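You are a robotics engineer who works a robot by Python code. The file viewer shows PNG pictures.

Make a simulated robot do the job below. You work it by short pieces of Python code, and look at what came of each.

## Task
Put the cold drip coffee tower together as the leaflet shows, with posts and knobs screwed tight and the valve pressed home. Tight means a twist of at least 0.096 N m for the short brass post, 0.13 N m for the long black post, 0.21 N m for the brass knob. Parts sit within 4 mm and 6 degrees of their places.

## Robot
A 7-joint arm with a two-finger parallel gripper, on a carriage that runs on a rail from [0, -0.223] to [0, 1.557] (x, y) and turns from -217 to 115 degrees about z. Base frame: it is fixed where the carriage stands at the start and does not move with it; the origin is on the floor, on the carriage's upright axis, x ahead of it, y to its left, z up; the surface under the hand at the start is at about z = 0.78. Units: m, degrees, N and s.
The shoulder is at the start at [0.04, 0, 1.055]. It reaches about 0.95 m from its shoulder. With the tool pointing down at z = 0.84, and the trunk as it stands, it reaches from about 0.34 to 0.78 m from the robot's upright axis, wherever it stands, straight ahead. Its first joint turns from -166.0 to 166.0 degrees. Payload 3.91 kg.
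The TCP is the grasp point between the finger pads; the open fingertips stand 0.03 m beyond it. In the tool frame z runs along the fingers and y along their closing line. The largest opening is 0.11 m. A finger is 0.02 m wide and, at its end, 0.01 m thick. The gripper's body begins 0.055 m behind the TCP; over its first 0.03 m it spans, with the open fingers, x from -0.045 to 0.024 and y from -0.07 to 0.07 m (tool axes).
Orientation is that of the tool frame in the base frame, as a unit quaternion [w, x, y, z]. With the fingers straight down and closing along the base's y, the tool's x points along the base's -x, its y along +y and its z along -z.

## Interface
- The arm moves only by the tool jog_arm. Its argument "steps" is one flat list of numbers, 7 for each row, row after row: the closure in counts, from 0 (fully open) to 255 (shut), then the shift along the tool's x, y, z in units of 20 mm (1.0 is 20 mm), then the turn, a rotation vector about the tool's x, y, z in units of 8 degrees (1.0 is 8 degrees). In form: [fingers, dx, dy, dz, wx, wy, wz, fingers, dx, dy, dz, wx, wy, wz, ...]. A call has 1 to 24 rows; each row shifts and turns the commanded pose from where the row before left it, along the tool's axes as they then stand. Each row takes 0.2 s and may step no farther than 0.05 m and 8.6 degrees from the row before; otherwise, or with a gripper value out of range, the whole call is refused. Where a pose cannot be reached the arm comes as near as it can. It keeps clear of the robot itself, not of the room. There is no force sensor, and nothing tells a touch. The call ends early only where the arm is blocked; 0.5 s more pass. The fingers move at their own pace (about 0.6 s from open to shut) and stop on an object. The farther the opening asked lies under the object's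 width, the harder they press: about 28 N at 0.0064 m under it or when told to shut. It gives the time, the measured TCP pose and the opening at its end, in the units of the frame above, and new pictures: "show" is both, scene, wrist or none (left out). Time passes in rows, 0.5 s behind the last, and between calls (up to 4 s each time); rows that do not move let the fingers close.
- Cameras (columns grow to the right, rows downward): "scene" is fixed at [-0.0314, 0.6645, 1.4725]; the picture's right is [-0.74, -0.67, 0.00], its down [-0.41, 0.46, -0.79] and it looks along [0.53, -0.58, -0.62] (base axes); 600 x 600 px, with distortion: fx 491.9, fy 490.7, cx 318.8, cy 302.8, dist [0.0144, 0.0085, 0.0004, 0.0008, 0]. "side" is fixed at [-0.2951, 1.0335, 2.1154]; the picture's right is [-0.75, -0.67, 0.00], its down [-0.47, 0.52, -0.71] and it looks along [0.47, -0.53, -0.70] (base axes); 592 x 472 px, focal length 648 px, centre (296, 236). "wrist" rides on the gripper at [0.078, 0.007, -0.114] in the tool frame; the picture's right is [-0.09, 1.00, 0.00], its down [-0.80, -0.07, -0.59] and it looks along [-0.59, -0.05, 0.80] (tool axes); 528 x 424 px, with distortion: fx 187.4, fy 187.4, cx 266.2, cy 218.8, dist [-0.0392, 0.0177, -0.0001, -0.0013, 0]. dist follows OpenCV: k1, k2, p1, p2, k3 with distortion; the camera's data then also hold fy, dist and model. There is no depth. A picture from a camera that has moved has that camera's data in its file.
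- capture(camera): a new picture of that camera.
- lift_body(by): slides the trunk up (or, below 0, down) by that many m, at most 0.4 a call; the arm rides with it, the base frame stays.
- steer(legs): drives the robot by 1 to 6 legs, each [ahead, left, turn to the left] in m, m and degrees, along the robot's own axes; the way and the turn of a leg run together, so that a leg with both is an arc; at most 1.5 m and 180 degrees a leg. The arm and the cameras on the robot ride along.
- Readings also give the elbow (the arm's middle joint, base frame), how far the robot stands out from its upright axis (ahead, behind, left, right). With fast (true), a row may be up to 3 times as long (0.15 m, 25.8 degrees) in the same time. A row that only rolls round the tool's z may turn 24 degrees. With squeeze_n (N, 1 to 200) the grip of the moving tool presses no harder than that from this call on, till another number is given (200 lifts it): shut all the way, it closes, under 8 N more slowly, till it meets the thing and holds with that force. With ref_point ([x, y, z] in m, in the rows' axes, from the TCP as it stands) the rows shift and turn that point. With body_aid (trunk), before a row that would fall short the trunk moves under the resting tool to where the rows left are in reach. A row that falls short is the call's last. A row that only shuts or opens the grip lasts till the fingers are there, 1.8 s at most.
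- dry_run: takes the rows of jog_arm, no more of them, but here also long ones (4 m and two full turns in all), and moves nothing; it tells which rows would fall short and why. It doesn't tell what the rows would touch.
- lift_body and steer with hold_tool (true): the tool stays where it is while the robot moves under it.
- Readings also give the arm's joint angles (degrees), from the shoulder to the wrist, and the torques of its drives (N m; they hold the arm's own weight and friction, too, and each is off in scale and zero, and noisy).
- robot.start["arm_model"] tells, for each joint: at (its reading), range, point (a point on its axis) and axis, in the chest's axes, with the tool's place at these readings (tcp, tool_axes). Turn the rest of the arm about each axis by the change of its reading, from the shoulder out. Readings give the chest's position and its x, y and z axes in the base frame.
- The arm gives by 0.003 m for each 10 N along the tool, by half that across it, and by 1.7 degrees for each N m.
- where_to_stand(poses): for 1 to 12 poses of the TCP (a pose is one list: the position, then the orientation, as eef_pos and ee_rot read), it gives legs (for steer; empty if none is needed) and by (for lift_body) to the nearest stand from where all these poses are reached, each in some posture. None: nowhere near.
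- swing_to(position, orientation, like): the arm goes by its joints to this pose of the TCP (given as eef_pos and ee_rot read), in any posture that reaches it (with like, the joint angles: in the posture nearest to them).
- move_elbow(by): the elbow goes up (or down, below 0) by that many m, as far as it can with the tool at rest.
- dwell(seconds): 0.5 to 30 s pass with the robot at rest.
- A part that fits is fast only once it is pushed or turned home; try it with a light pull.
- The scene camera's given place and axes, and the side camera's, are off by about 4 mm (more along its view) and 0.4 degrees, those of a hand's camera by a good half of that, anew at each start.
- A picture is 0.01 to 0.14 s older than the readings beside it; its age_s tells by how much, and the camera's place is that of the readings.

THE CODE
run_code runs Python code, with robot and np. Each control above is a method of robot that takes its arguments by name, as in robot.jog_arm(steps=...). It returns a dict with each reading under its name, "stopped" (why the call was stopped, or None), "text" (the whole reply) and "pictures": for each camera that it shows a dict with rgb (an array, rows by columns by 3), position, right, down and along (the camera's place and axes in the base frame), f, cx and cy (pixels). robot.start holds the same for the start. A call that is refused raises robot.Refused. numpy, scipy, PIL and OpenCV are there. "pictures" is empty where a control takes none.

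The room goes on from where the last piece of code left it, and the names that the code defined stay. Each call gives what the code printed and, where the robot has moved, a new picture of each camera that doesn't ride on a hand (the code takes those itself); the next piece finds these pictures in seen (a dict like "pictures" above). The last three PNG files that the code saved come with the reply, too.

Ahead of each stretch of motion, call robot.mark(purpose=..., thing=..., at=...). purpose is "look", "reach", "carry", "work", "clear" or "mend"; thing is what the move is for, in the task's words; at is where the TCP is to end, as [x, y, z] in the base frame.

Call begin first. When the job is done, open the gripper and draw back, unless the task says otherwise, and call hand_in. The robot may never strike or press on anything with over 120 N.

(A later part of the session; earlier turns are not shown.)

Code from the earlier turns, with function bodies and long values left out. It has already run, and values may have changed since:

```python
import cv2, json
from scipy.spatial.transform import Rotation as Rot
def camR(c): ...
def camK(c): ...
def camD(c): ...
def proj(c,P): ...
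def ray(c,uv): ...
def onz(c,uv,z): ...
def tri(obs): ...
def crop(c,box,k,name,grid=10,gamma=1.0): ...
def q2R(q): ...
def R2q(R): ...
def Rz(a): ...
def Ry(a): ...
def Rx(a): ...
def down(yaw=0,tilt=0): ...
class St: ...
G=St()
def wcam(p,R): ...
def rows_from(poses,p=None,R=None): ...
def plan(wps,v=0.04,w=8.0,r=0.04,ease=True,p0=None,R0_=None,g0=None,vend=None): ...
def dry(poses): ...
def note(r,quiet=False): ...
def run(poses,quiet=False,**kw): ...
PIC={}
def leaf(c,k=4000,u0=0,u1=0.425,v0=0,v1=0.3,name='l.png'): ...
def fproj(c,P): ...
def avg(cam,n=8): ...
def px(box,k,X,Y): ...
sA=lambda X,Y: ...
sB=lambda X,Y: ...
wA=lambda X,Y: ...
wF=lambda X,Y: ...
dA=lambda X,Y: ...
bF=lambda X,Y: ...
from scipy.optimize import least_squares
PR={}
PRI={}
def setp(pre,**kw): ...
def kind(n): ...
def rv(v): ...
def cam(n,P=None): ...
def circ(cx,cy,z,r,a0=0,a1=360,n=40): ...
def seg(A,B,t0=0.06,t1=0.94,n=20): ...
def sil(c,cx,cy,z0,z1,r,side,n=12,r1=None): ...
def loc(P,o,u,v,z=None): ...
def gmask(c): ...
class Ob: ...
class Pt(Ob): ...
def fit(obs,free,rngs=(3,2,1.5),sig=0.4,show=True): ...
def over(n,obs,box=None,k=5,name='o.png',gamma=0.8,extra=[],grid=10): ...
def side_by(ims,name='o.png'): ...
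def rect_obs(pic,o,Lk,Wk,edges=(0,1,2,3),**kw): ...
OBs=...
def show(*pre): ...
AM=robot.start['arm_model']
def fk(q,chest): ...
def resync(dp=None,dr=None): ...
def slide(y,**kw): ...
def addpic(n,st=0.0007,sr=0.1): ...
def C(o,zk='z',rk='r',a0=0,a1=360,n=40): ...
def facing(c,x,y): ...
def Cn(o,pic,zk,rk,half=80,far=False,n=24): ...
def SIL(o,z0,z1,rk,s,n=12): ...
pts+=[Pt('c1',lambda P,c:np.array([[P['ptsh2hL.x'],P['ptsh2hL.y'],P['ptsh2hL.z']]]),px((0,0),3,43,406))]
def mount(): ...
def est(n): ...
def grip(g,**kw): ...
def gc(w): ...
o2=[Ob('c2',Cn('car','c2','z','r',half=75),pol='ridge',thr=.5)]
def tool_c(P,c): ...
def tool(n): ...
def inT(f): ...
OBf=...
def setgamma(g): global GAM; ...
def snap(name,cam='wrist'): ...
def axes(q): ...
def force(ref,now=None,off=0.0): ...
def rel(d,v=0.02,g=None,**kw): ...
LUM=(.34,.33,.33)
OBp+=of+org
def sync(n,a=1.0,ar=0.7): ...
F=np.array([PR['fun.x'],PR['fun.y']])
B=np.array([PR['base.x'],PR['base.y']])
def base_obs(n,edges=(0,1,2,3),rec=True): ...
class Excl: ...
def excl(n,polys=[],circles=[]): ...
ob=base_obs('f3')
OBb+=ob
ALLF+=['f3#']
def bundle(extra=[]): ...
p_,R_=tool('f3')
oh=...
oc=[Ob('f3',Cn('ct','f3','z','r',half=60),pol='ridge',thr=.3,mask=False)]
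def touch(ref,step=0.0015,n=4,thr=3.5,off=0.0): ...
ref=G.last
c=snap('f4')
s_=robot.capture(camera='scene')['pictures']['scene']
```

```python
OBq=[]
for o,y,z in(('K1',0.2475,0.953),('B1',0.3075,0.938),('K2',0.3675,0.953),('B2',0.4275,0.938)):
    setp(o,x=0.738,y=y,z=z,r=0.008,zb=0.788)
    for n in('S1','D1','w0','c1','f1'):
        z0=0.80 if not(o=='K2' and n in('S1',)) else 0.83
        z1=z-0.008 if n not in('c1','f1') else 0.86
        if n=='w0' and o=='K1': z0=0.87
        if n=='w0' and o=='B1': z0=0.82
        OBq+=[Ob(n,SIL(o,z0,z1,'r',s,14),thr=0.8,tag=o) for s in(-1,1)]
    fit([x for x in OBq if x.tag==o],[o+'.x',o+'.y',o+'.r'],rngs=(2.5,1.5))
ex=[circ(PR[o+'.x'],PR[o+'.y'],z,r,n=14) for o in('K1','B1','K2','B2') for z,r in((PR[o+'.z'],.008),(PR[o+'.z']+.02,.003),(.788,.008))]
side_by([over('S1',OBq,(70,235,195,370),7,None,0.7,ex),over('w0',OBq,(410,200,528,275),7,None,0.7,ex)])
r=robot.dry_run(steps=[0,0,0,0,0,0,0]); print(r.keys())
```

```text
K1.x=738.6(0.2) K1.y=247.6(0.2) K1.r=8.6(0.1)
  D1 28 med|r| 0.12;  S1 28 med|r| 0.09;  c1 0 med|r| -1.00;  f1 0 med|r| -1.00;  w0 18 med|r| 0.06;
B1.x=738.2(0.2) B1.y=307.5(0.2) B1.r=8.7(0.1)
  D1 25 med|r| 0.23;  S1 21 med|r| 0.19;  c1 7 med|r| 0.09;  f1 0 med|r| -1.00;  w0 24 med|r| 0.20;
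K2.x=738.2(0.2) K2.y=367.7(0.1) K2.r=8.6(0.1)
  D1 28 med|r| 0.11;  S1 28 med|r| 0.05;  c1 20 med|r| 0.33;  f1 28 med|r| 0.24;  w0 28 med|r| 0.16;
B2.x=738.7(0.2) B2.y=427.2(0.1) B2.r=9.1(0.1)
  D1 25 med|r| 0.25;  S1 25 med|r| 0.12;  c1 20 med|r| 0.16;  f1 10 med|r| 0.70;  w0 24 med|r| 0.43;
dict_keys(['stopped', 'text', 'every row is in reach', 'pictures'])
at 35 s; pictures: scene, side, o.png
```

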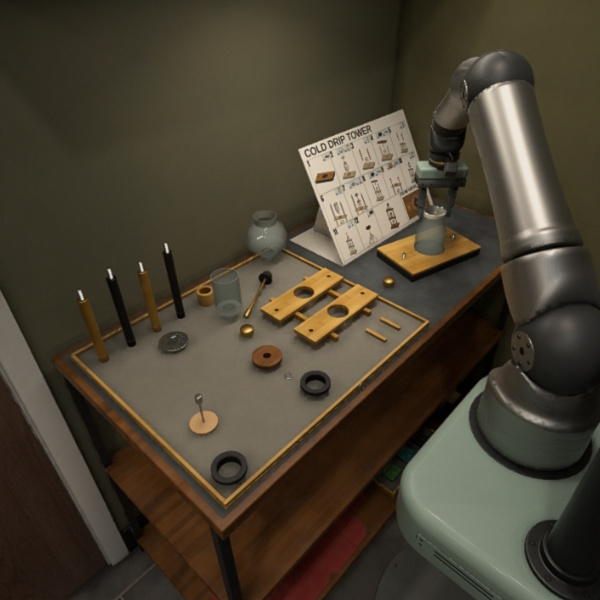

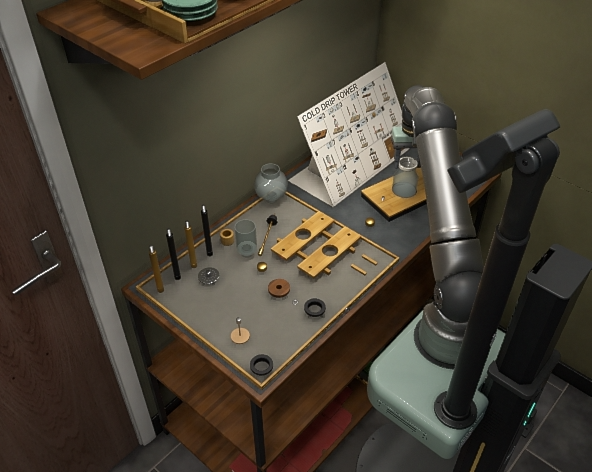

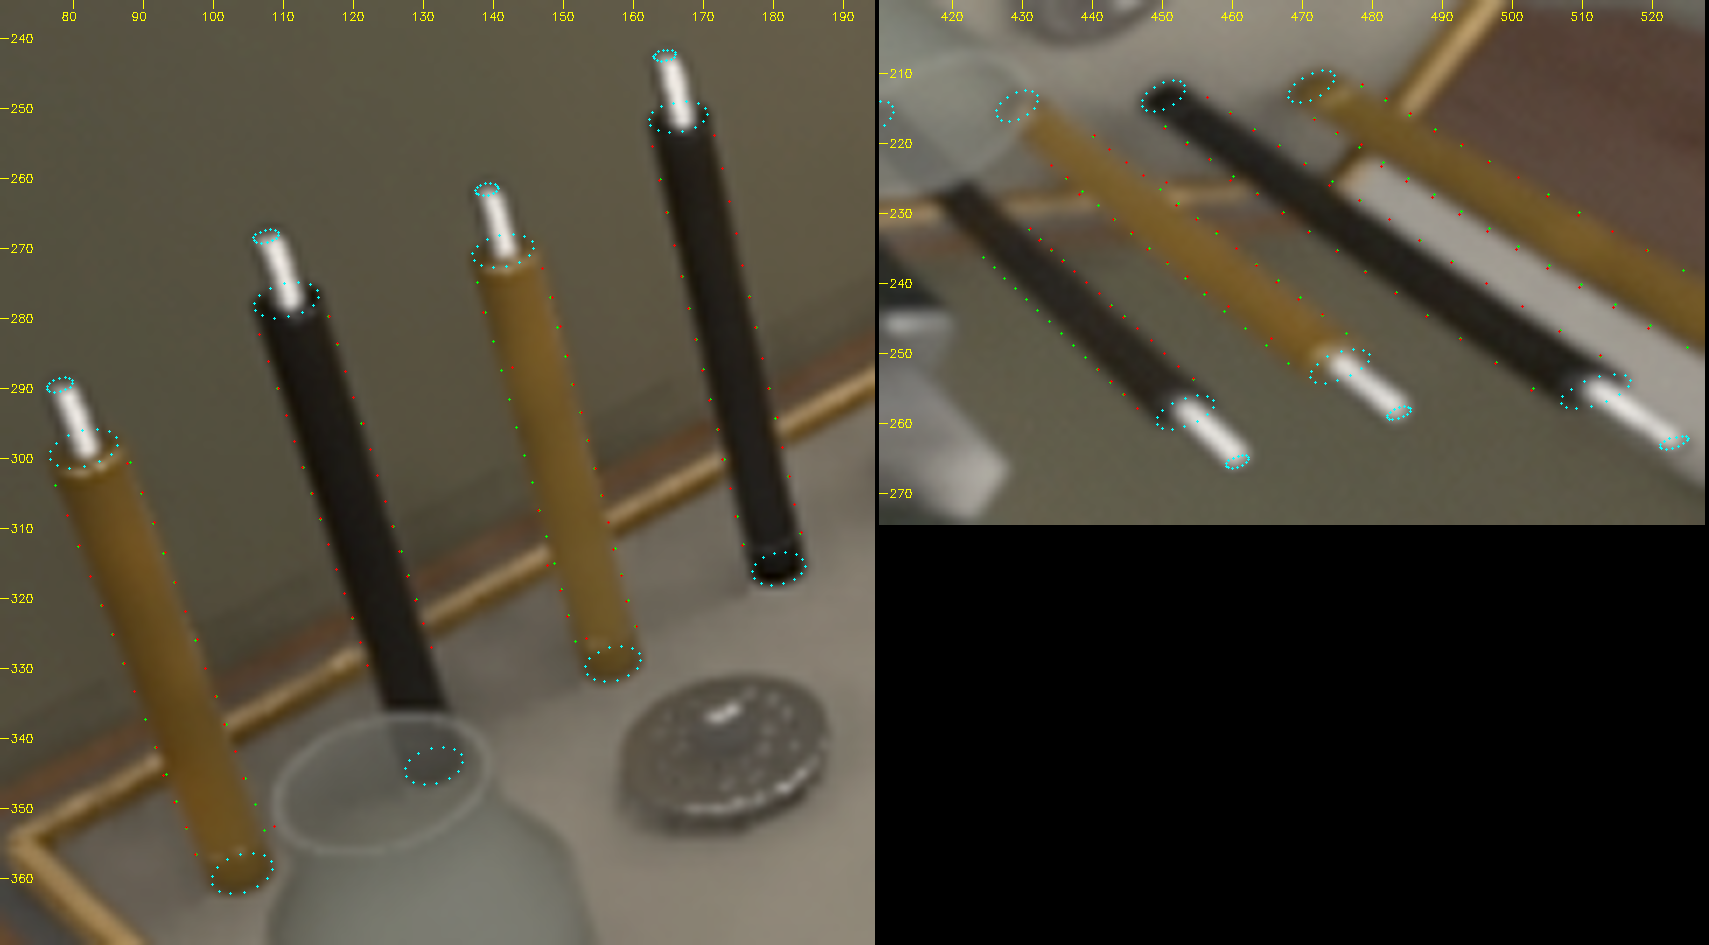

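```python
def slide(y,**kw):
    r0=G.last; y0=r0['chest position'][1]
    r=robot.steer(legs=[[0,float(y-y0),0]],**kw)
    if not kw.get('hold_tool'): G.p=np.array(r['eef_pos'],float)
    note(r); return r
robot.mark(purpose='clear',thing='funnel',at=[B[0],B[1],0.99])
grip(gc(0.072),quiet=True)
pB2=np.array([0.7384,0.4275])
run(plan([(G.p+[0,0,0.075],None),([0.56,0.0,1.04],down(30),gc(0.05))],v=0.048,r=0.04),quiet=True)
robot.mark(purpose='reach',thing='short brass post',at=[pB2[0],pB2[1],0.925])
slide(0.29)
run(plan([([0.70,0.42,1.04],down(88),gc(0.04)),([pB2[0],pB2[1],1.0],down(90))],v=0.045,r=0.03))
c=snap('p1'); crop(c,(0,0,528,260),3,'w.png',20,0.8)
```

```text
t 39.8 p [0.5629 0.1558 1.0416] err mm [0. 0. 0.] rot err [-0.    0.   -0.34] w 0.0512 stop None
   q [16.8, 26.1, 3.7, 91.7, -1.8, 62.2, -42.3] tau [-0.35, -23.96, 1.51, -9.19, -0.03, 0.19, -0.12] xy [-0.0025, 0.2849, 0.2] chest z 1.0568
t 42.9 p [0.7384 0.4268 1.0019] err mm [ 0.  -0.7  1.9] rot err [ 0.    0.16 -0.49] w 0.0417 stop None
   q [-6.4, 61.8, 16.8, 34.9, -14.8, 84.8, -73.6] tau [-0.14, -35.44, 2.86, -8.53, -0.07, 0.05, -0.07] xy [0.0002, 0.2861, 0.2] chest z 1.0568
at 43 s; pictures: scene, side, w.png
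```

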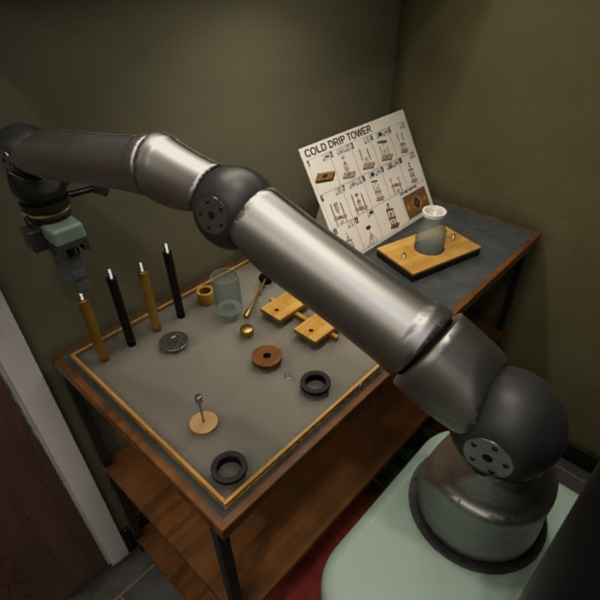

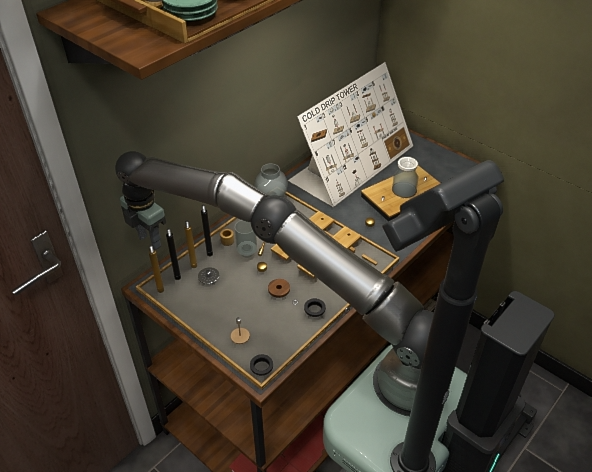

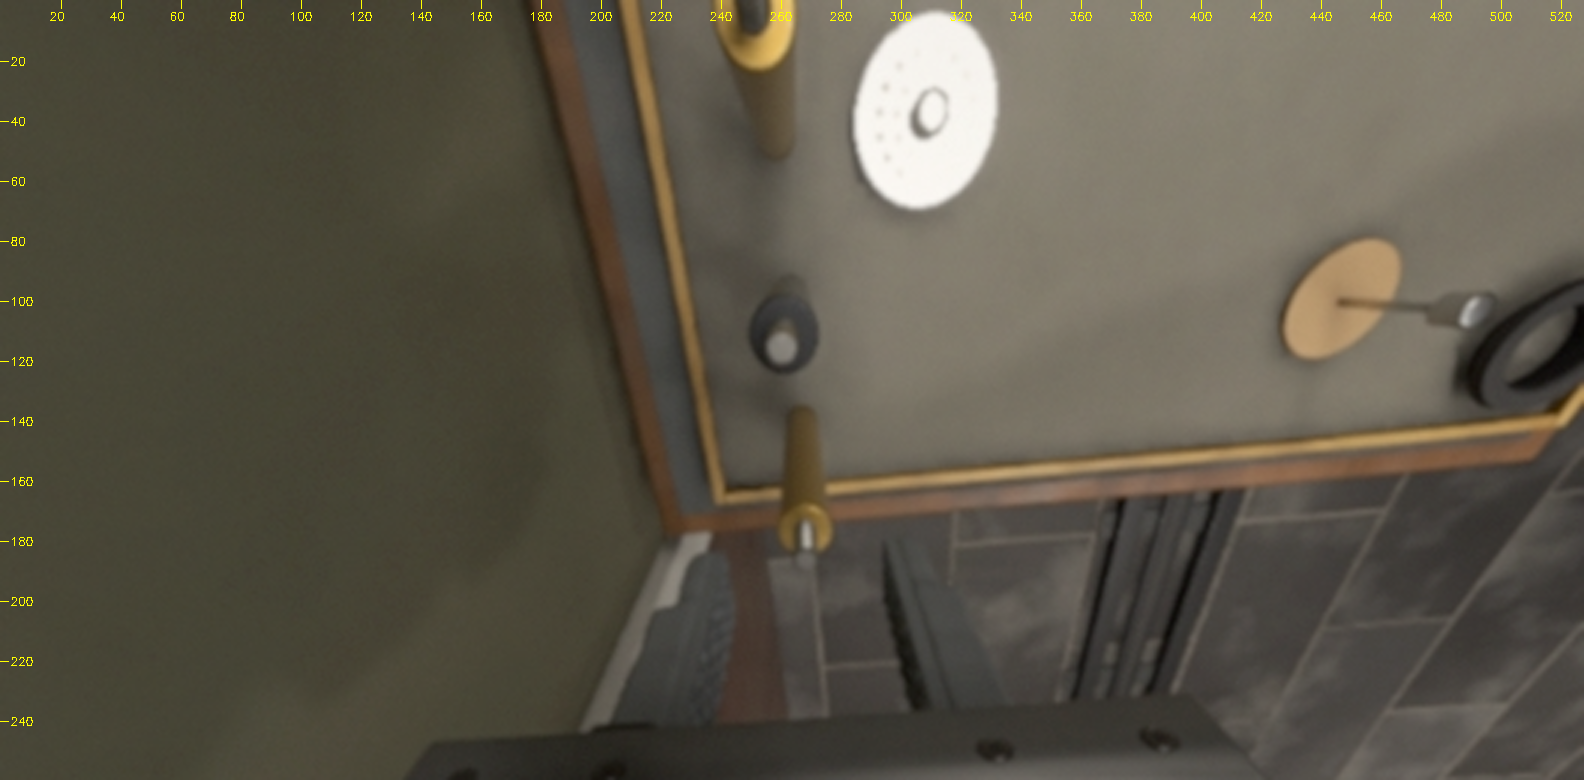

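```python
for o in('K1','B1','K2','B2'): PR[o+'.r']=0.009; PR[o+'.rs']=0.0035; PR[o+'.zs']=PR[o+'.z']+0.02
setp('dsc',x=0.6745,y=0.3095,z=0.797,r=0.029)
op=[Ob('p1',Cn('B2','p1','z','r',far=True,half=110),ch=(1,0,-1),thr=1,tag='B2'),Ob('p1',Cn('K2','p1','z','r',far=True,half=120),ch=LUM,thr=1,tag='K2'),Ob('p1',Cn('K2','p1','zs','rs',far=True,half=120,n=14),ch=LUM,thr=1,tag='K2'),
    Ob('p1',Cn('B1','p1','z','r',half=80),ch=LUM,thr=1,tag='B1'),Ob('p1',C('fil'),ch=(1,0,0),thr=2,tag='fil')]+[Ob('p1',SIL('B2',0.81,0.87,'r',s,8),thr=.8,tag='B2') for s in(-1,1)]
fit(op,['p1#'],rngs=(3,2))
OBq2=[o for o in OBq if o.tag!='K1']+op
ALLF+=['p1#']+[o+k for o in('B1','K2','B2') for k in('.x','.y','.r','.z')]+['K2.rs']
for o,z in(('B1',.938),('B2',.938),('K2',.953)): PRI[o+'.z']=(z,0.001)
OBp+=OBq2; bundle(); show('B1','B2','K2','p1#'); print(tool('p1')[0],est('p1')[0])
ex=[circ(PR[o+'.x'],PR[o+'.y'],z,r,n=14) for o in('B2',) for z,r in((PR[o+'.z']+.02,.0035),(.788,.009))]
over('p1',op,(225,0,340,200),6,'o.png',0.8,ex)
```

```text
p1 136 med|r| 0.18;
W.0=-1.6 W.1=0.3 W.2=0.8 W.3=-3.6 W.4=2.2 W.5=1.3 base.x=478.1 base.y=-334.1 base.z=803.4 base.a=-268.6 base.L=230.0 base.W=139.8 base.r=39.1
B1.x=738.7 B1.y=307.1 B1.z=937.9 B1.r=8.6 B1.zb=788.0 K2.x=739.1 K2.y=367.0 K2.z=954.0 K2.r=8.7 K2.zb=788.0 B2.x=739.3 B2.y=426.8 B2.z=936.9 B2.r=8.9 B2.zb=788.0 p1#0=-0.1 p1#1=0.2 p1#2=1.0 p1#3=0.7 p1#4=-0.5 p1#5=-0.2 B1.rs=3.5 B1.zs=958.0 K2.rs=3.0 K2.zs=973.0 B2.rs=3.5 B2.zs=958.0
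[0.7388 0.4256 1.0015] [0.7386 0.4259 1.0018]
at 43 s; pictures: o.png
```

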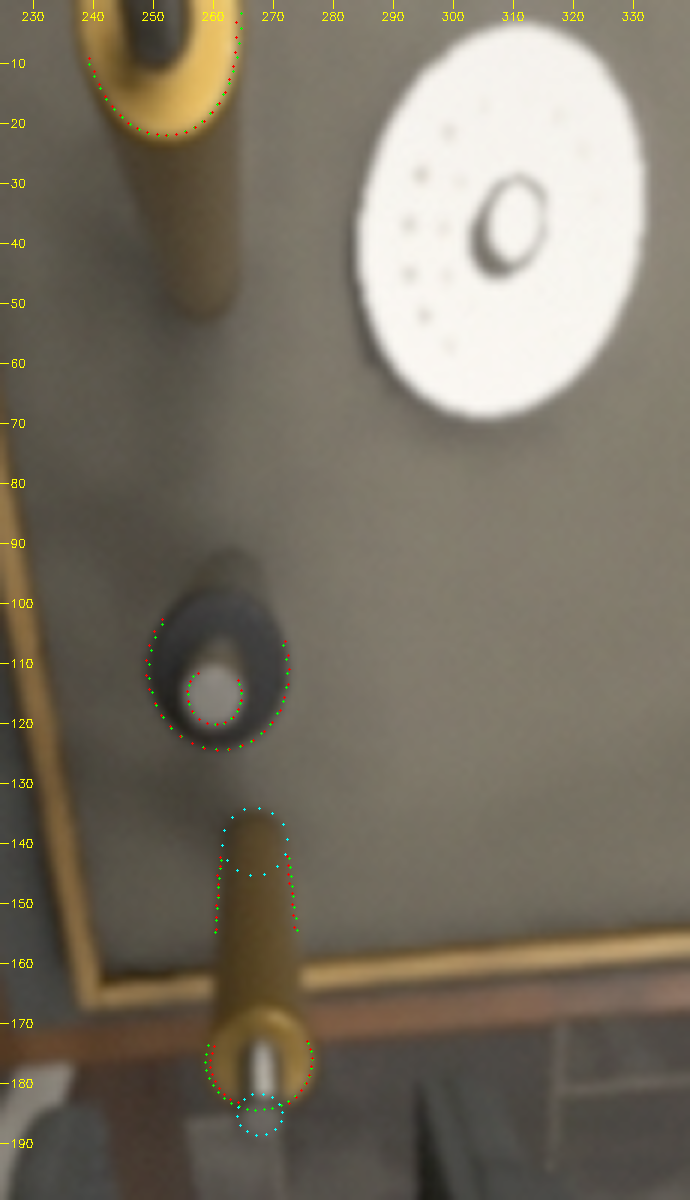

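```python
sync('p1',ar=0.8)
run(plan([([PR['B2.x'],0.427,0.975],down(90)),([PR['B2.x'],0.427,0.925],down(90),gc(0.03))],v=0.03))
c=snap('p2')
def post_obs(n,o,z0,z1,top=True):
    ob=[Ob(n,SIL(o,z0,z1,'r',s,14),thr=.8,mask=False,tag=o) for s in(-1,1)]+[Ob(n,Cn(o,n,'zb','r',half=60,n=10),thr=.8,mask=False,tag=o)]
    if top: ob+=[Ob(n,Cn(o,n,'z','r',half=70,n=12),thr=.8,mask=False,tag=o)]
    return ob
ob=post_obs('p2','B2',0.80,0.93)+[Ob('p2',C('fil'),ch=(1,0,0),thr=2,tag='fil'),Ob('p2',Cn('K2','p2','z','r',far=True,half=120),ch=LUM,thr=1,tag='K2')]
fit(ob,['p2#'],rngs=(2,1.5)); p_,R_=tool('p2'); print(p_,Rot.from_matrix(R_@down(90).T).as_rotvec(degrees=True),PR['B2.x'],PR['B2.y'])
over('p2',ob,(215,90,325,250),6,'o.png',0.7)
```

```text
sync dp [ 0.4 -1.9  1.5] dr [-0.05  0.12 -0.36]
t 44.6 p [0.7393 0.4277 0.9222] err mm [-0.   0.7 -2.8] rot err [-0.08 -0.41  0.16] w 0.0313 stop None
   q [-5.7, 63.9, 16.2, 43.3, -15.4, 74.2, -72.8] tau [-0.8, -35.75, 2.16, -9.27, -0.23, 0.05, -0.07] xy [0.0002, 0.2861, 0.2] chest z 1.0552

  p2 98 med|r| 0.12;
[0.7389 0.4267 0.924 ] [-0.2524 -0.1835  0.0698] 0.7393003554389822 0.4267933213896901
at 45 s; pictures: scene, side, o.png
```

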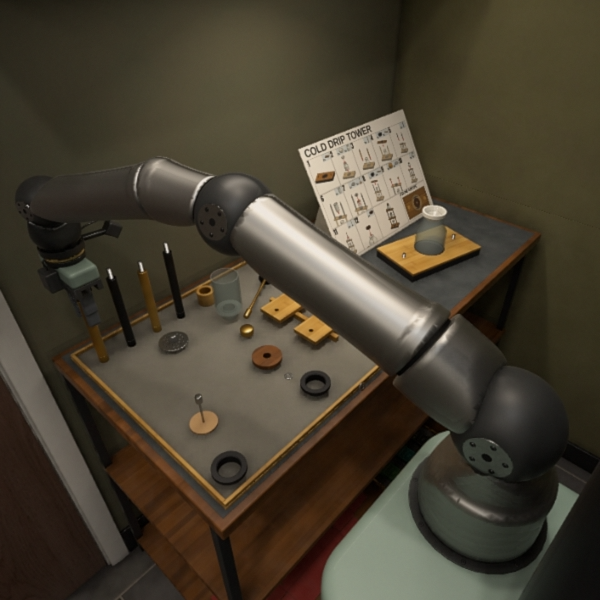

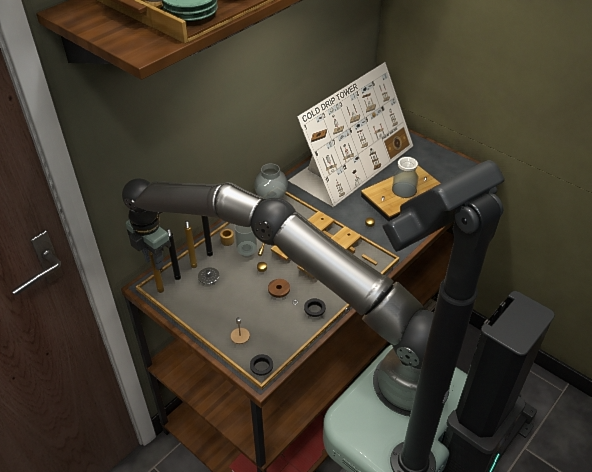

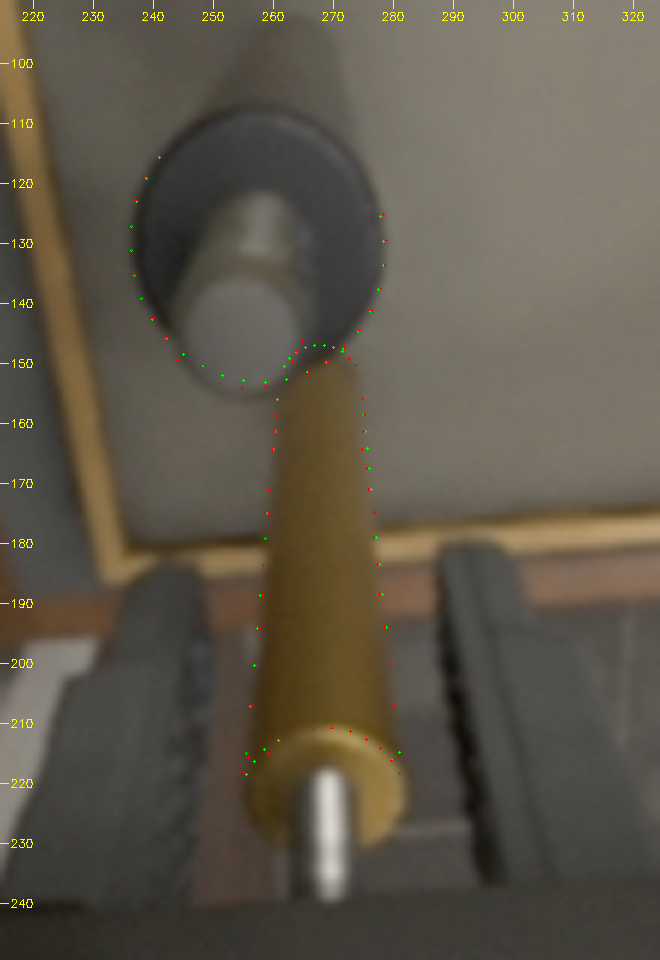

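```python
sync('p2',a=0.7,ar=0.5)
grip(255,squeeze_n=20); snap('p3'); assert 0.013<G.last['width']<0.02
HP=0.924-0.788
def stud(s): return loc(PR,'base',0,s*0.085)
sF=stud(-1); print(sF)
robot.mark(purpose='carry',thing='short brass post',at=[sF[0],sF[1],0.8155+HP])
run(plan([(G.p+[-0.003,0,0.03],None),([0.66,0.42,1.02],None),([0.58,0.33,1.075],down(98))],v=0.045,r=0.025),quiet=True)
slide(0.05)
run(plan([([sF[0],sF[1]+0.01,1.085],down(112)),([sF[0],sF[1],1.02],None),([sF[0],sF[1],0.8155+HP+0.012],None)],v=0.045,r=0.03))
c=snap('p4'); side_by([crop(PIC['p3'],(215,120,325,250),5,None,10,0.8),crop(c,(130,60,400,250),4,None,20,0.8)])
```

```text
sync dp [-0.4 -0.3 -1. ] dr [-0.25 -0.18  0.07]
t 45.4 p [0.7393 0.4276 0.9222] err mm [ 0.3  0.8 -2.1] rot err [0.13 0.09 0.13] w 0.0176 stop None
   q [-5.6, 64.0, 16.4, 43.0, -15.3, 74.4, -73.0] tau [-1.02, -34.19, 2.14, -8.66, -0.15, 0.27, -0.04] xy [0.0002, 0.2861, 0.2] chest z 1.0552
[ 0.4555 -0.416   0.8034]
t 49.5 p [0.5798 0.0985 1.0731] err mm [0. 0. 0.] rot err [ 0.01 -0.16 -0.13] w 0.0176 stop None
   q [10.4, 26.2, 20.9, 88.0, -9.8, 67.4, -85.4] tau [-0.22, -24.49, 2.31, -9.88, -0.07, 0.07, -0.12] xy [-0.0005, 0.0517, -0.2] chest z 1.0554
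t 54.3 p [ 0.4524 -0.4149  0.9626] err mm [-3.1  1.1 -0.9] rot err [ 0.13 -0.22 -0.14] w 0.0176 stop None
   q [55.6, 44.0, 11.8, 75.1, -9.0, 61.9, -154.5] tau [-1.22, -31.6, 2.25, -9.47, -0.24, 0.04, -0.01] xy [-0.0003, 0.0504, 0.1] chest z 1.0568
at 54 s; pictures: scene, side, o.png
```

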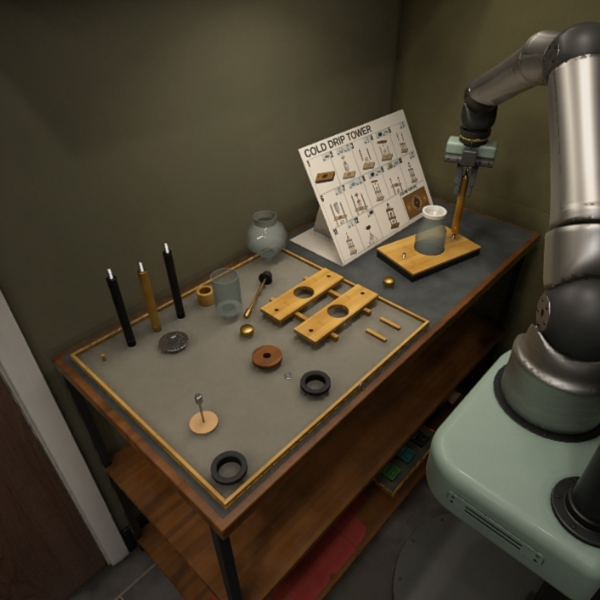

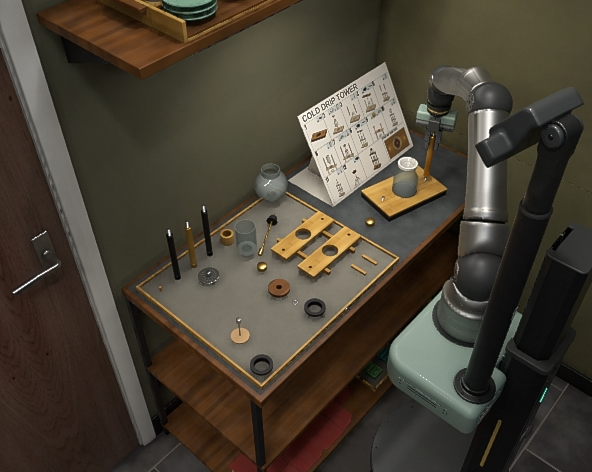

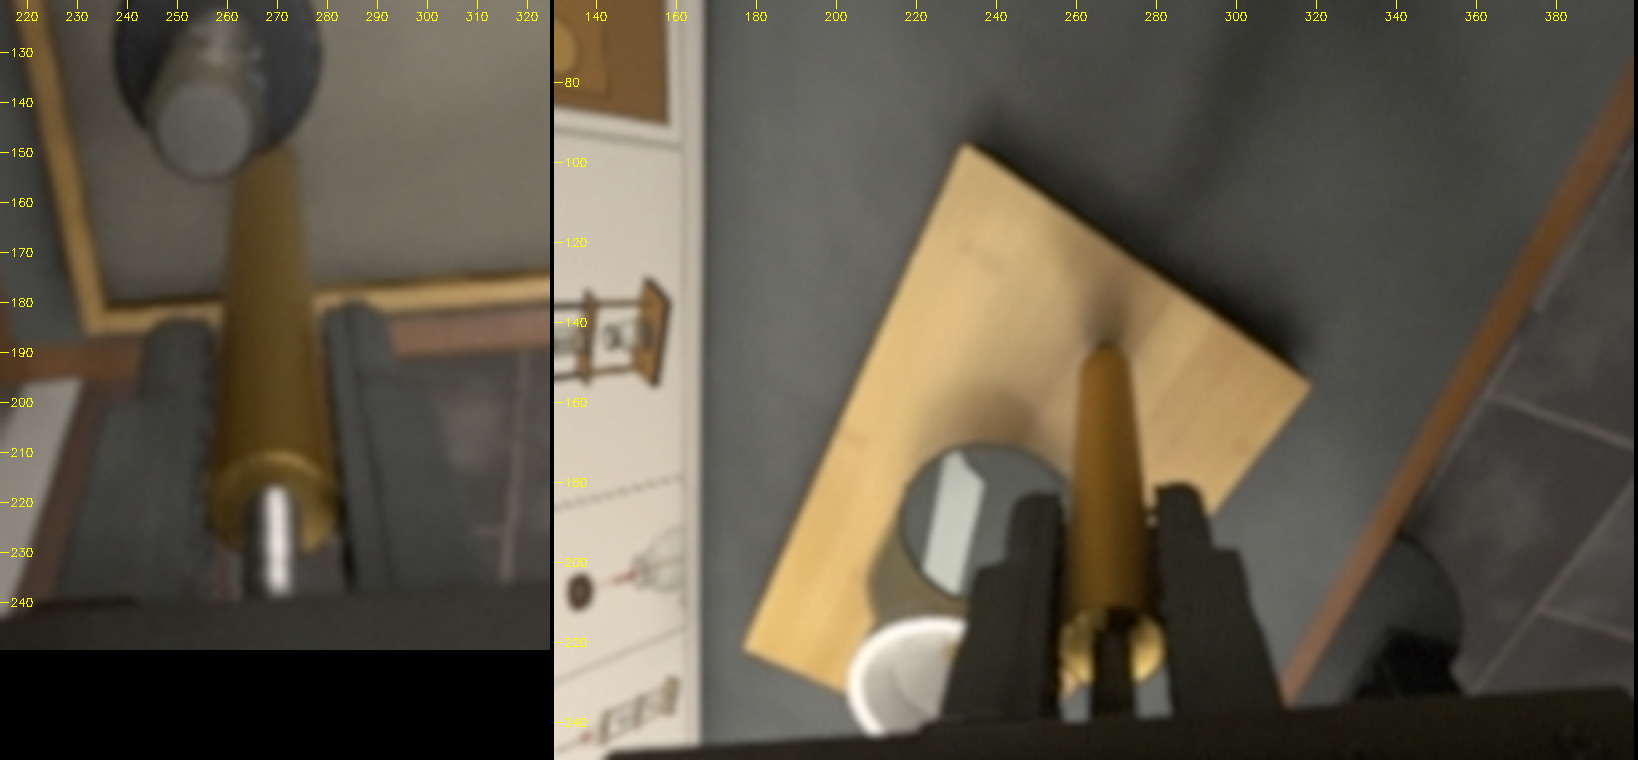

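```python
def fixed(tag):
    for k,cn in(('S','scene'),('D','side')):
        c=avg(cn,6); c['m']=np.zeros(c['rgb'].shape[:2],np.uint8); c['fl']=(128*(c['rgb']/128.)**GAM/GAM).astype(np.float32); PIC[k+tag]=c
def rod_obs(n,o,t0=0.05,t1=0.65,bottom=True,top=False,ch=None):
    # rod from (xb,yb,zb) to (x,y,z), radius r
    def S(s):
        def f(P,c):
            a=sil(c,P[o+'.xb'],P[o+'.yb'],P[o+'.zb'],P[o+'.zb'],P[o+'.r'],s,2)[0]; b=sil(c,P[o+'.x'],P[o+'.y'],P[o+'.z'],P[o+'.z'],P[o+'.r'],s,2)[0]
            return seg(a,b,t0,t1,16)
        return f
    ob=[Ob(n,S(s),thr=.8,mask=False,ch=ch) for s in(-1,1)]; a=facing(cam(n),PR[o+'.x'],PR[o+'.y'])
    if bottom: ob+=[Ob(n,lambda P,c:circ(P[o+'.xb'],P[o+'.yb'],P[o+'.zb'],P[o+'.r'],a-70,a+70,12),thr=.8,mask=False,ch=ch)]
    if top: ob+=[Ob(n,lambda P,c:circ(P[o+'.x'],P[o+'.y'],P[o+'.z'],P[o+'.r'],a+180+s*45-25,a+180+s*45+25,5),thr=.8,mask=False) for s in(-1,1)]
    return ob
excl('p4',circles=[(228,232,28)])
ob=base_obs('p4',edges=(0,1,2,3),rec=False); fit(ob,['p4#'],rngs=(3,2)); OBb+=ob; ALLF+=['p4#']; bundle()
fixed('p4'); p_,R_=tool('p4'); print(p_,Rot.from_matrix(R_@down(112).T).as_rotvec(degrees=True),'stud',stud(-1))
setp('h',x=p_[0],y=p_[1],z=p_[2]+0.0135,xb=p_[0],yb=p_[1],zb=p_[2]-0.1365,r=0.0089)
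PRI['h.x']=(p_[0],0.0005);PRI['h.y']=(p_[1],0.0005)
ow=rod_obs('p4','h',0.02,0.55,ch=(.3,.7,0))
fit(ow,['h.x','h.y','h.xb','h.yb','h.r'],rngs=(2,1.5))
os_=rod_obs('Sp4','h',0.08,0.65,bottom=False,ch=(1,0,-1))
fit(ow+os_,['h.x','h.y','h.xb','h.yb','h.r'],rngs=(2,1.5))
ex=[circ(*stud(-1)[:2],z,.003,n=12) for z in(PR['base.z'],PR['base.z']+.012)]
side_by([over('p4',ob+ow,(240,125,300,235),8,None,0.7,ex),over('Sp4',os_,(435,160,485,250),10,None,0.7,ex)])
```

```text
p4 48 med|r| 0.05;
W.0=-1.6 W.1=0.6 W.2=0.6 W.3=-3.4 W.4=2.1 W.5=1.4 base.x=478.4 base.y=-334.1 base.z=803.6 base.a=-268.4 base.L=230.0 base.W=139.8 base.r=39.1
[ 0.4547 -0.4158  0.9624] [ 0.0939 -0.2068 -0.2059] stud [ 0.4558 -0.416   0.8036]
h.x=454.6(0.3) h.y=-415.8(0.5) h.r=8.7(0.1) h.xb=455.6(0.2) h.yb=-416.4(0.4)
  p4 44 med|r| 0.07;
h.x=454.7(0.3) h.y=-415.7(0.5) h.r=8.7(0.1) h.xb=455.6(0.2) h.yb=-416.2(0.4)
  Sp4 26 med|r| 0.24;  p4 44 med|r| 0.07;
at 54 s; pictures: o.png
```

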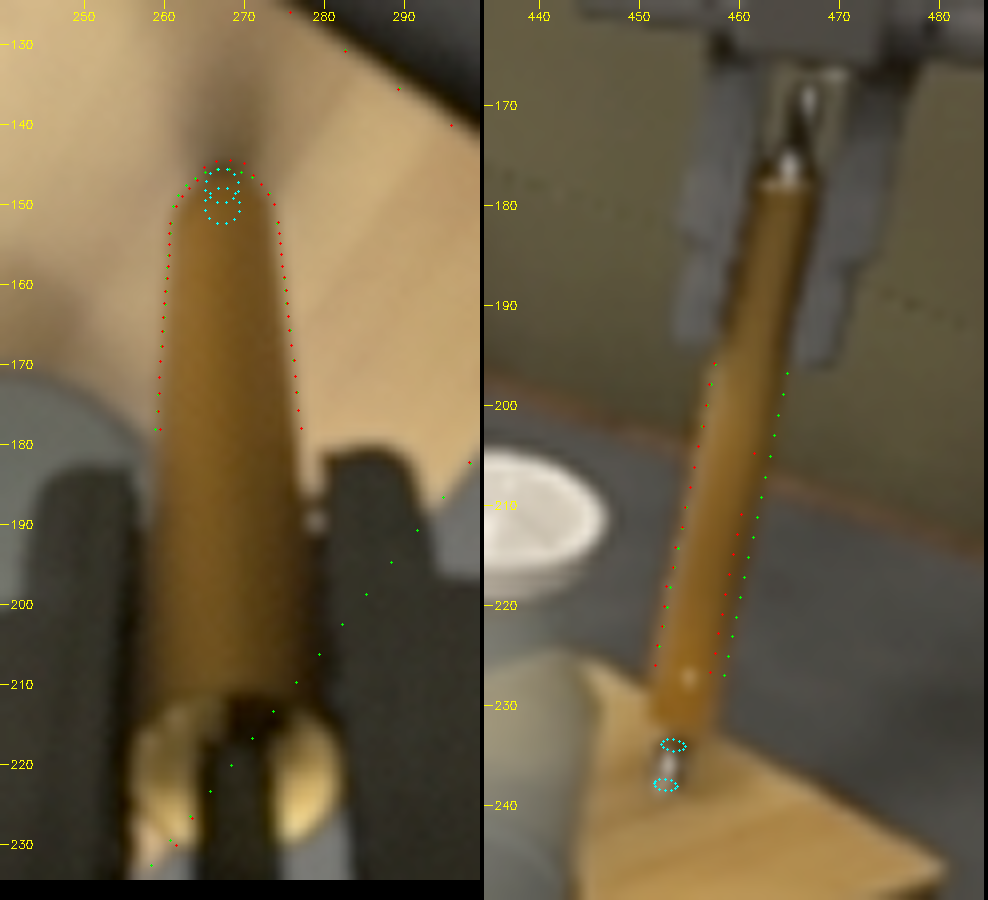

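```python
print(est('p4')[0]); sync('p4',ar=0.7); sF=stud(-1); ref=G.last
run(plan([([sF[0]-.0003,sF[1]+.0002,0.956],down(112)),([sF[0]-.0003,sF[1]+.0002,0.9485],down(112))],v=0.01))
print(touch(ref,step=0.002,n=4,off=0.136)); c=snap('p5'); fixed('p5')
side_by([crop(c,(240,125,300,235),6,None,10,0.7),crop(PIC['Sp5'],(435,190,485,250),10,None,10,0.7)])
```

```text
[ 0.4537 -0.4152  0.9618]
sync dp [-0.9  0.3 -1.1] dr [ 0.09 -0.21 -0.21]
t 55.0 p [ 0.4533 -0.4152  0.9487] err mm [-2.2  0.6  0.2] rot err [ 0.13 -0.22 -0.14] w 0.0176 stop None
   q [55.5, 44.9, 11.6, 75.5, -9.3, 60.4, -154.4] tau [-0.09, -31.59, 2.44, -8.86, 0.03, 0.09, -0.14] xy [-0.0003, 0.0504, 0.1] chest z 1.0568
   F [ 0.1 -0.4  0.4] dtau [ 1.13  0.01  0.19  0.61  0.27  0.05 -0.13]
   z 0.9466 cmd 0.9465
   F [-0.2 -1.5 -0.6] dtau [-1.42  0.06  0.11  0.    0.34  0.31 -0.01]
   z 0.9466 cmd 0.9445
   F [-1.  -0.5  4.5] dtau [-0.59  3.28  1.04  0.93  0.2  -0.08 -0.06]
True
at 56 s; pictures: scene, side, o.png
```

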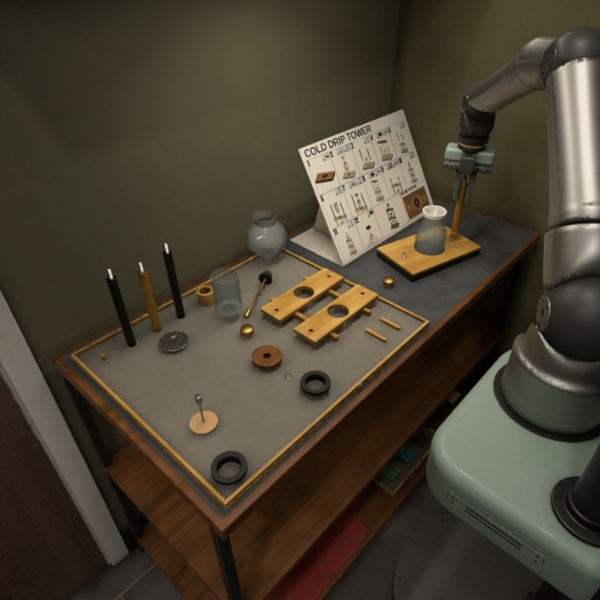

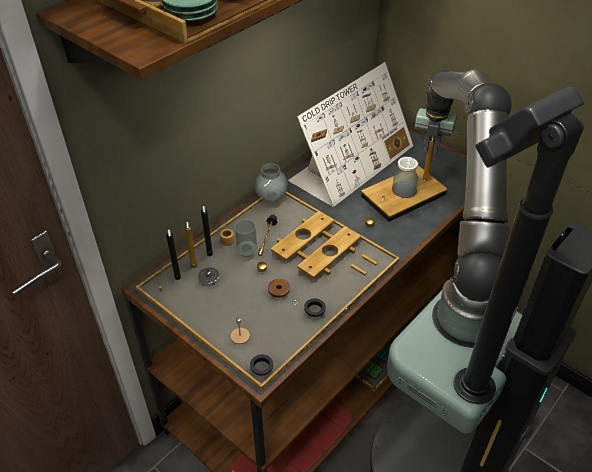

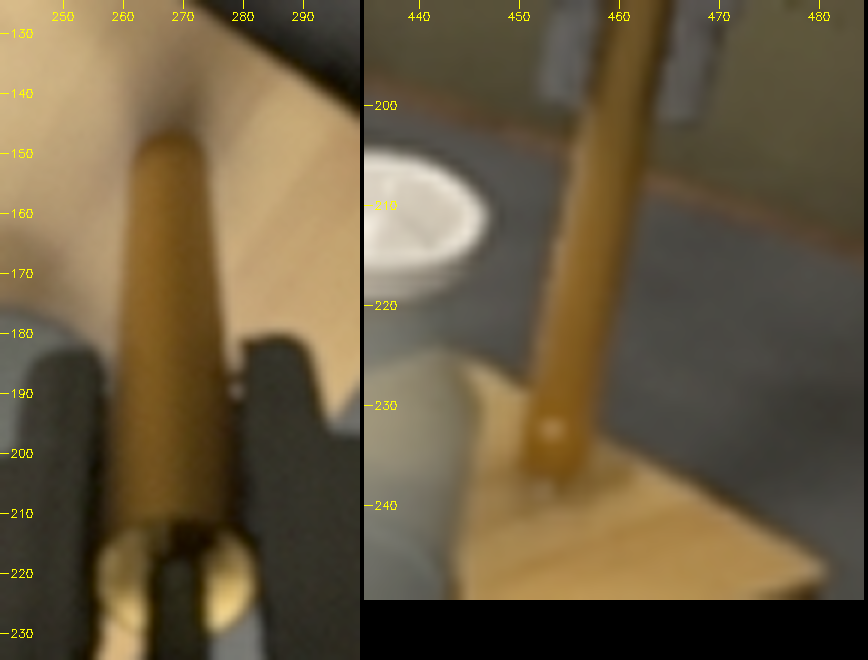

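```python
def twist(deg,dz=0.0,step=20.0,g=None,quiet=False,**kw):
    """roll about the tool's z (positive = clockwise from above), sinking dz"""
    n=int(np.ceil(abs(deg)/step-1e-9)); g=G.g if g is None else g
    ps=[(G.p+G.R[:,2]*dz*(k+1)/n,G.R@Rz(deg*(k+1)/n),g) for k in range(n)]
    if dz!=0 and abs(deg)/n>8.5: kw['fast']=True
    return run(ps,quiet=quiet,**kw)
try: print(robot.dry_run(steps=[255,0,0,0.005,0,0,2.5])['text'])
except Exception as e: print(e)
robot.mark(purpose='work',thing='short brass post',at=[sF[0],sF[1],0.940])
twist(120); force(ref,off=0.136); c=snap('p6'); print(est('p5')[0],est('p6')[0])
```

```text
every row is in reach
t 57.6 p [ 0.4558 -0.4168  0.9457] err mm [ 0.3 -1.   1.2] rot err [-0.13 -0.22 -0.38] w 0.0177 stop None
   q [39.9, 45.4, -14.4, 75.4, 11.9, 60.3, -47.6] tau [-0.79, -29.71, -2.07, -7.99, -0.22, 0.74, -0.06] xy [-0.0003, 0.0504, 0.1] chest z 1.0567
   F [ 2.5 -0.6  1. ] dtau [ 0.43  1.89 -4.32  1.48  0.02  0.7  -0.05]
[ 0.455  -0.416   0.9465] [ 0.4555 -0.416   0.9462]
at 58 s; pictures: scene, side
```

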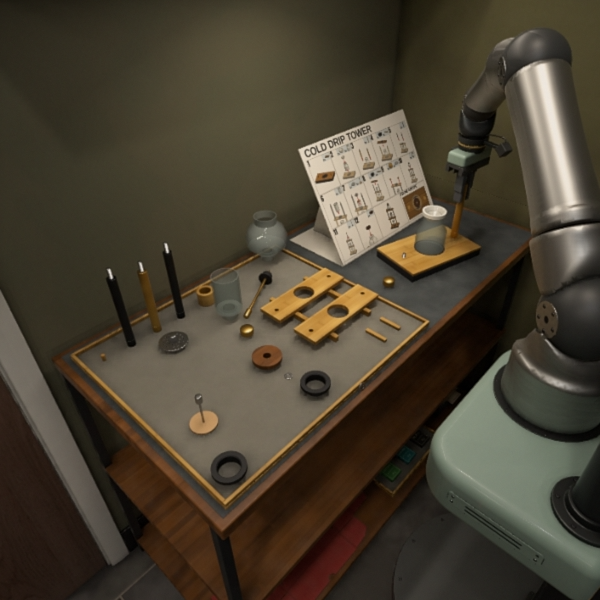

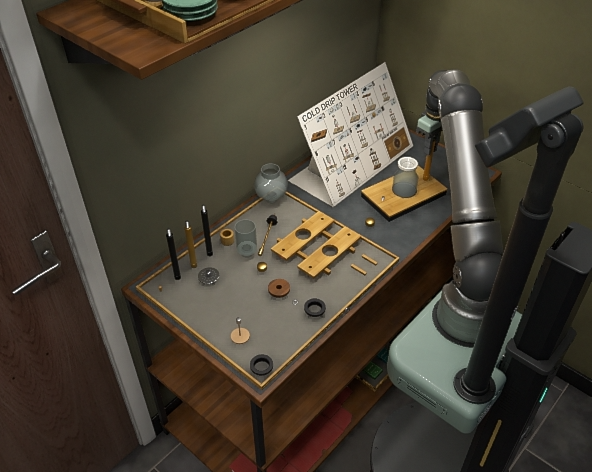

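```python
def links(q):
    R=np.eye(3);A=[];Rs=[]
    for i in range(7):
        a=np.array(AM['axis'][i]);a=a/np.linalg.norm(a);A.append(R@a);R=R@rv(a*np.radians(q[i]-AM['at'][i]));Rs.append(R)
    return A,Rs
def regr(q):
    A,Rs=links(q); Y=np.zeros((7,18)); g=np.array([0,0,9.81])
    for j in range(1,7):
        for i in range(j,7): Y[j,3*(i-1):3*i]=np.cross(g,A[j])@Rs[i]
    return Y
for i,l in enumerate(G.log): print(i,l['t'],l['width'],l['joint torques'][6],end=' | ')
print()
def jac(q,off=0):
    A,Pn,tc=axes(q); return np.cross(A,tc+[0,0,-off]-Pn)
SIGT=np.array([.6,.5,.35,.35,.15,.15,.05])
FREE={}   # log index -> payload N
def fitgrav():
    global GM
    ids=list(FREE); Ys=[regr(G.log[i]['joint angles']) for i in ids]; Js=[jac(G.log[i]['joint angles'])[:,2] for i in ids]; Ts=[np.array(G.log[i]['joint torques']) for i in ids]
    pts_=np.array(AM['point']); h0=np.zeros((6,3)); h0[1]=(pts_[3]-pts_[1])*6; h0[3]=(pts_[5]-pts_[3])*2.6; h0[5]=[0,0,-.1]
    def F(x):
        r=[(x[25:32]*(Y@x[:18]+J*FREE[i])+x[18:25]-T_)/SIGT for Y,J,T_,i in zip(Ys,Js,Ts,ids)]
        return np.r_[np.ravel(r),(x[:18]-h0.ravel())/np.repeat([.3,.5,.1,.3,.05,.1],3),x[18:25]/np.array([1,1,1,1,.3,.3,.3]),(x[25:]-1)/0.05]
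    so=least_squares(F,np.r_[h0.ravel(),np.zeros(7),np.ones(7)],loss='soft_l1'); GM=so.x
    print('rms',(so.fun[:7*len(ids)].reshape(-1,7)*SIGT).std(0).round(2),'off',GM[18:25].round(2),'scale',GM[25:].round(2))
def ext(l=None,off=0.0,pr=True):
    l=l or G.last; q=l['joint angles']; d=(np.array(l['joint torques'])-GM[18:25])/GM[25:]-regr(q)@GM[:18]
    F=np.linalg.lstsq((jac(q,off)/SIGT[:,None])[:6],-(d/SIGT)[:6],rcond=None)[0]
    if pr: print('   Fext',F.round(1),'t7 %.3f'%d[6],'d',d[:6].round(2))
    return F,d
```

```text
0 2.1 0.1098 -0.03 | 1 3.8 0.1098 -0.09 | 2 5.3 0.1098 -0.14 | 3 6.7 0.1098 -0.1 | 4 11.0 0.1098 -0.13 | 5 12.9 0.0962 -0.03 | 6 14.4 0.0751 -0.13 | 7 19.6 0.075 0.01 | 8 20.5 0.0751 -0.06 | 9 21.0 0.075 -0.11 | 10 21.6 0.0947 -0.04 | 11 26.6 0.0787 -0.06 | 12 28.0 0.0717 -0.01 | 13 29.4 0.0557 -0.08 | 14 33.7 0.0562 -0.04 | 15 34.5 0.0562 -0.11 | 16 35.1 0.072 -0.09 | 17 38.3 0.0512 -0.11 | 18 39.8 0.0512 -0.12 | 19 42.9 0.0417 -0.07 | 20 44.6 0.0313 -0.07 | 21 45.4 0.0176 -0.04 | 22 47.6 0.0176 -0.03 | 23 49.5 0.0176 -0.12 | 24 54.3 0.0176 -0.01 | 25 55.0 0.0176 -0.14 | 26 55.6 0.0177 -0.02 | 27 56.0 0.0177 -0.07 | 28 57.6 0.0177 -0.06 |
at 58 s; pictures: none, as the robot has not moved
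```

```python
FREE={i:0. for i in(0,1,2,3,4,5,11,12,13,17,18,19,20)}; FREE.update({7:1.2,14:.3,22:1.,23:1.,24:1.,25:1.})
fitgrav()
for i in(7,8,9,15,24,25,26,27,28): print(i,end=''); ext(G.log[i],off=0.136 if i>23 else 0)
def locate(n,circles=[],obs=None,rngs=(3,1.5)):
    excl(n,circles=circles); ob=base_obs(n,rec=False) if obs is None else obs; fit(ob,[n+'#'],rngs=rngs,show=False)
    p_,R_=tool(n); r=np.concatenate([o.res(PR,cam(n)) for o in ob]); print(n,'tool',p_,'tilt',np.degrees(R_[:2,2]).round(2),'est',est(n)[0],'n',len(r),'med %.2f'%np.median(np.abs(r))); return ob
locate('p5',[(226,236,30)]); ob=locate('p6')
side_by([over('p6',ob,(150,60,400,250),4,None),crop(seen['scene'],(435,190,485,250),10,None,10,0.7)])
```

```text
rms [0.53 0.43 0.35 0.3  0.07 0.06 0.04] off [-0.72  0.07  0.51  0.11 -0.03  0.13 -0.07] scale [1.   1.08 1.01 0.96 1.   0.99 1.  ]
7   Fext [-0.  -0.4 -2. ] t7 0.078 d [-0.41 -1.46  0.03 -0.32  0.04  0.01]
8   Fext [ 0.7 -1.5 -0.1] t7 0.009 d [-0.21 -0.01  0.38  0.76  0.04  0.27]
9   Fext [-1.2  0.4  5.4] t7 -0.041 d [ 0.04  3.4   0.77  0.98  0.06 -0.17]
15   Fext [-1.6  0.7  5.8] t7 -0.041 d [-0.19  3.09  0.9   1.57  0.17 -0.37]
24   Fext [ 0.2  0.3 -1.5] t7 0.059 d [-0.5  -0.93 -0.2  -0.63 -0.19 -0.02]
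25   Fext [ 0.2 -0.1 -1. ] t7 -0.071 d [ 0.63 -0.74 -0.01 -0.07  0.09  0.04]
26   Fext [ 0.1 -0.8 -2. ] t7 0.049 d [-1.92 -0.65 -0.1  -0.73  0.16  0.3 ]
27   Fext [-1.  -0.2  3. ] t7 -0.001 d [-1.09  2.34  0.82  0.25  0.02 -0.09]
28   Fext [ 1.4 -1.2  0.3] t7 0.009 d [-0.07  0.98 -0.23  0.74 -0.12  0.66]
p5 tool [ 0.4556 -0.4167  0.947 ] tilt [0.2  0.04] est [ 0.455  -0.416   0.9465] n 44 med 0.03
p6 tool [ 0.4544 -0.4154  0.9466] tilt [ 0.2  -0.24] est [ 0.4555 -0.416   0.9462] n 58 med 0.35
at 58 s; pictures: o.png
```

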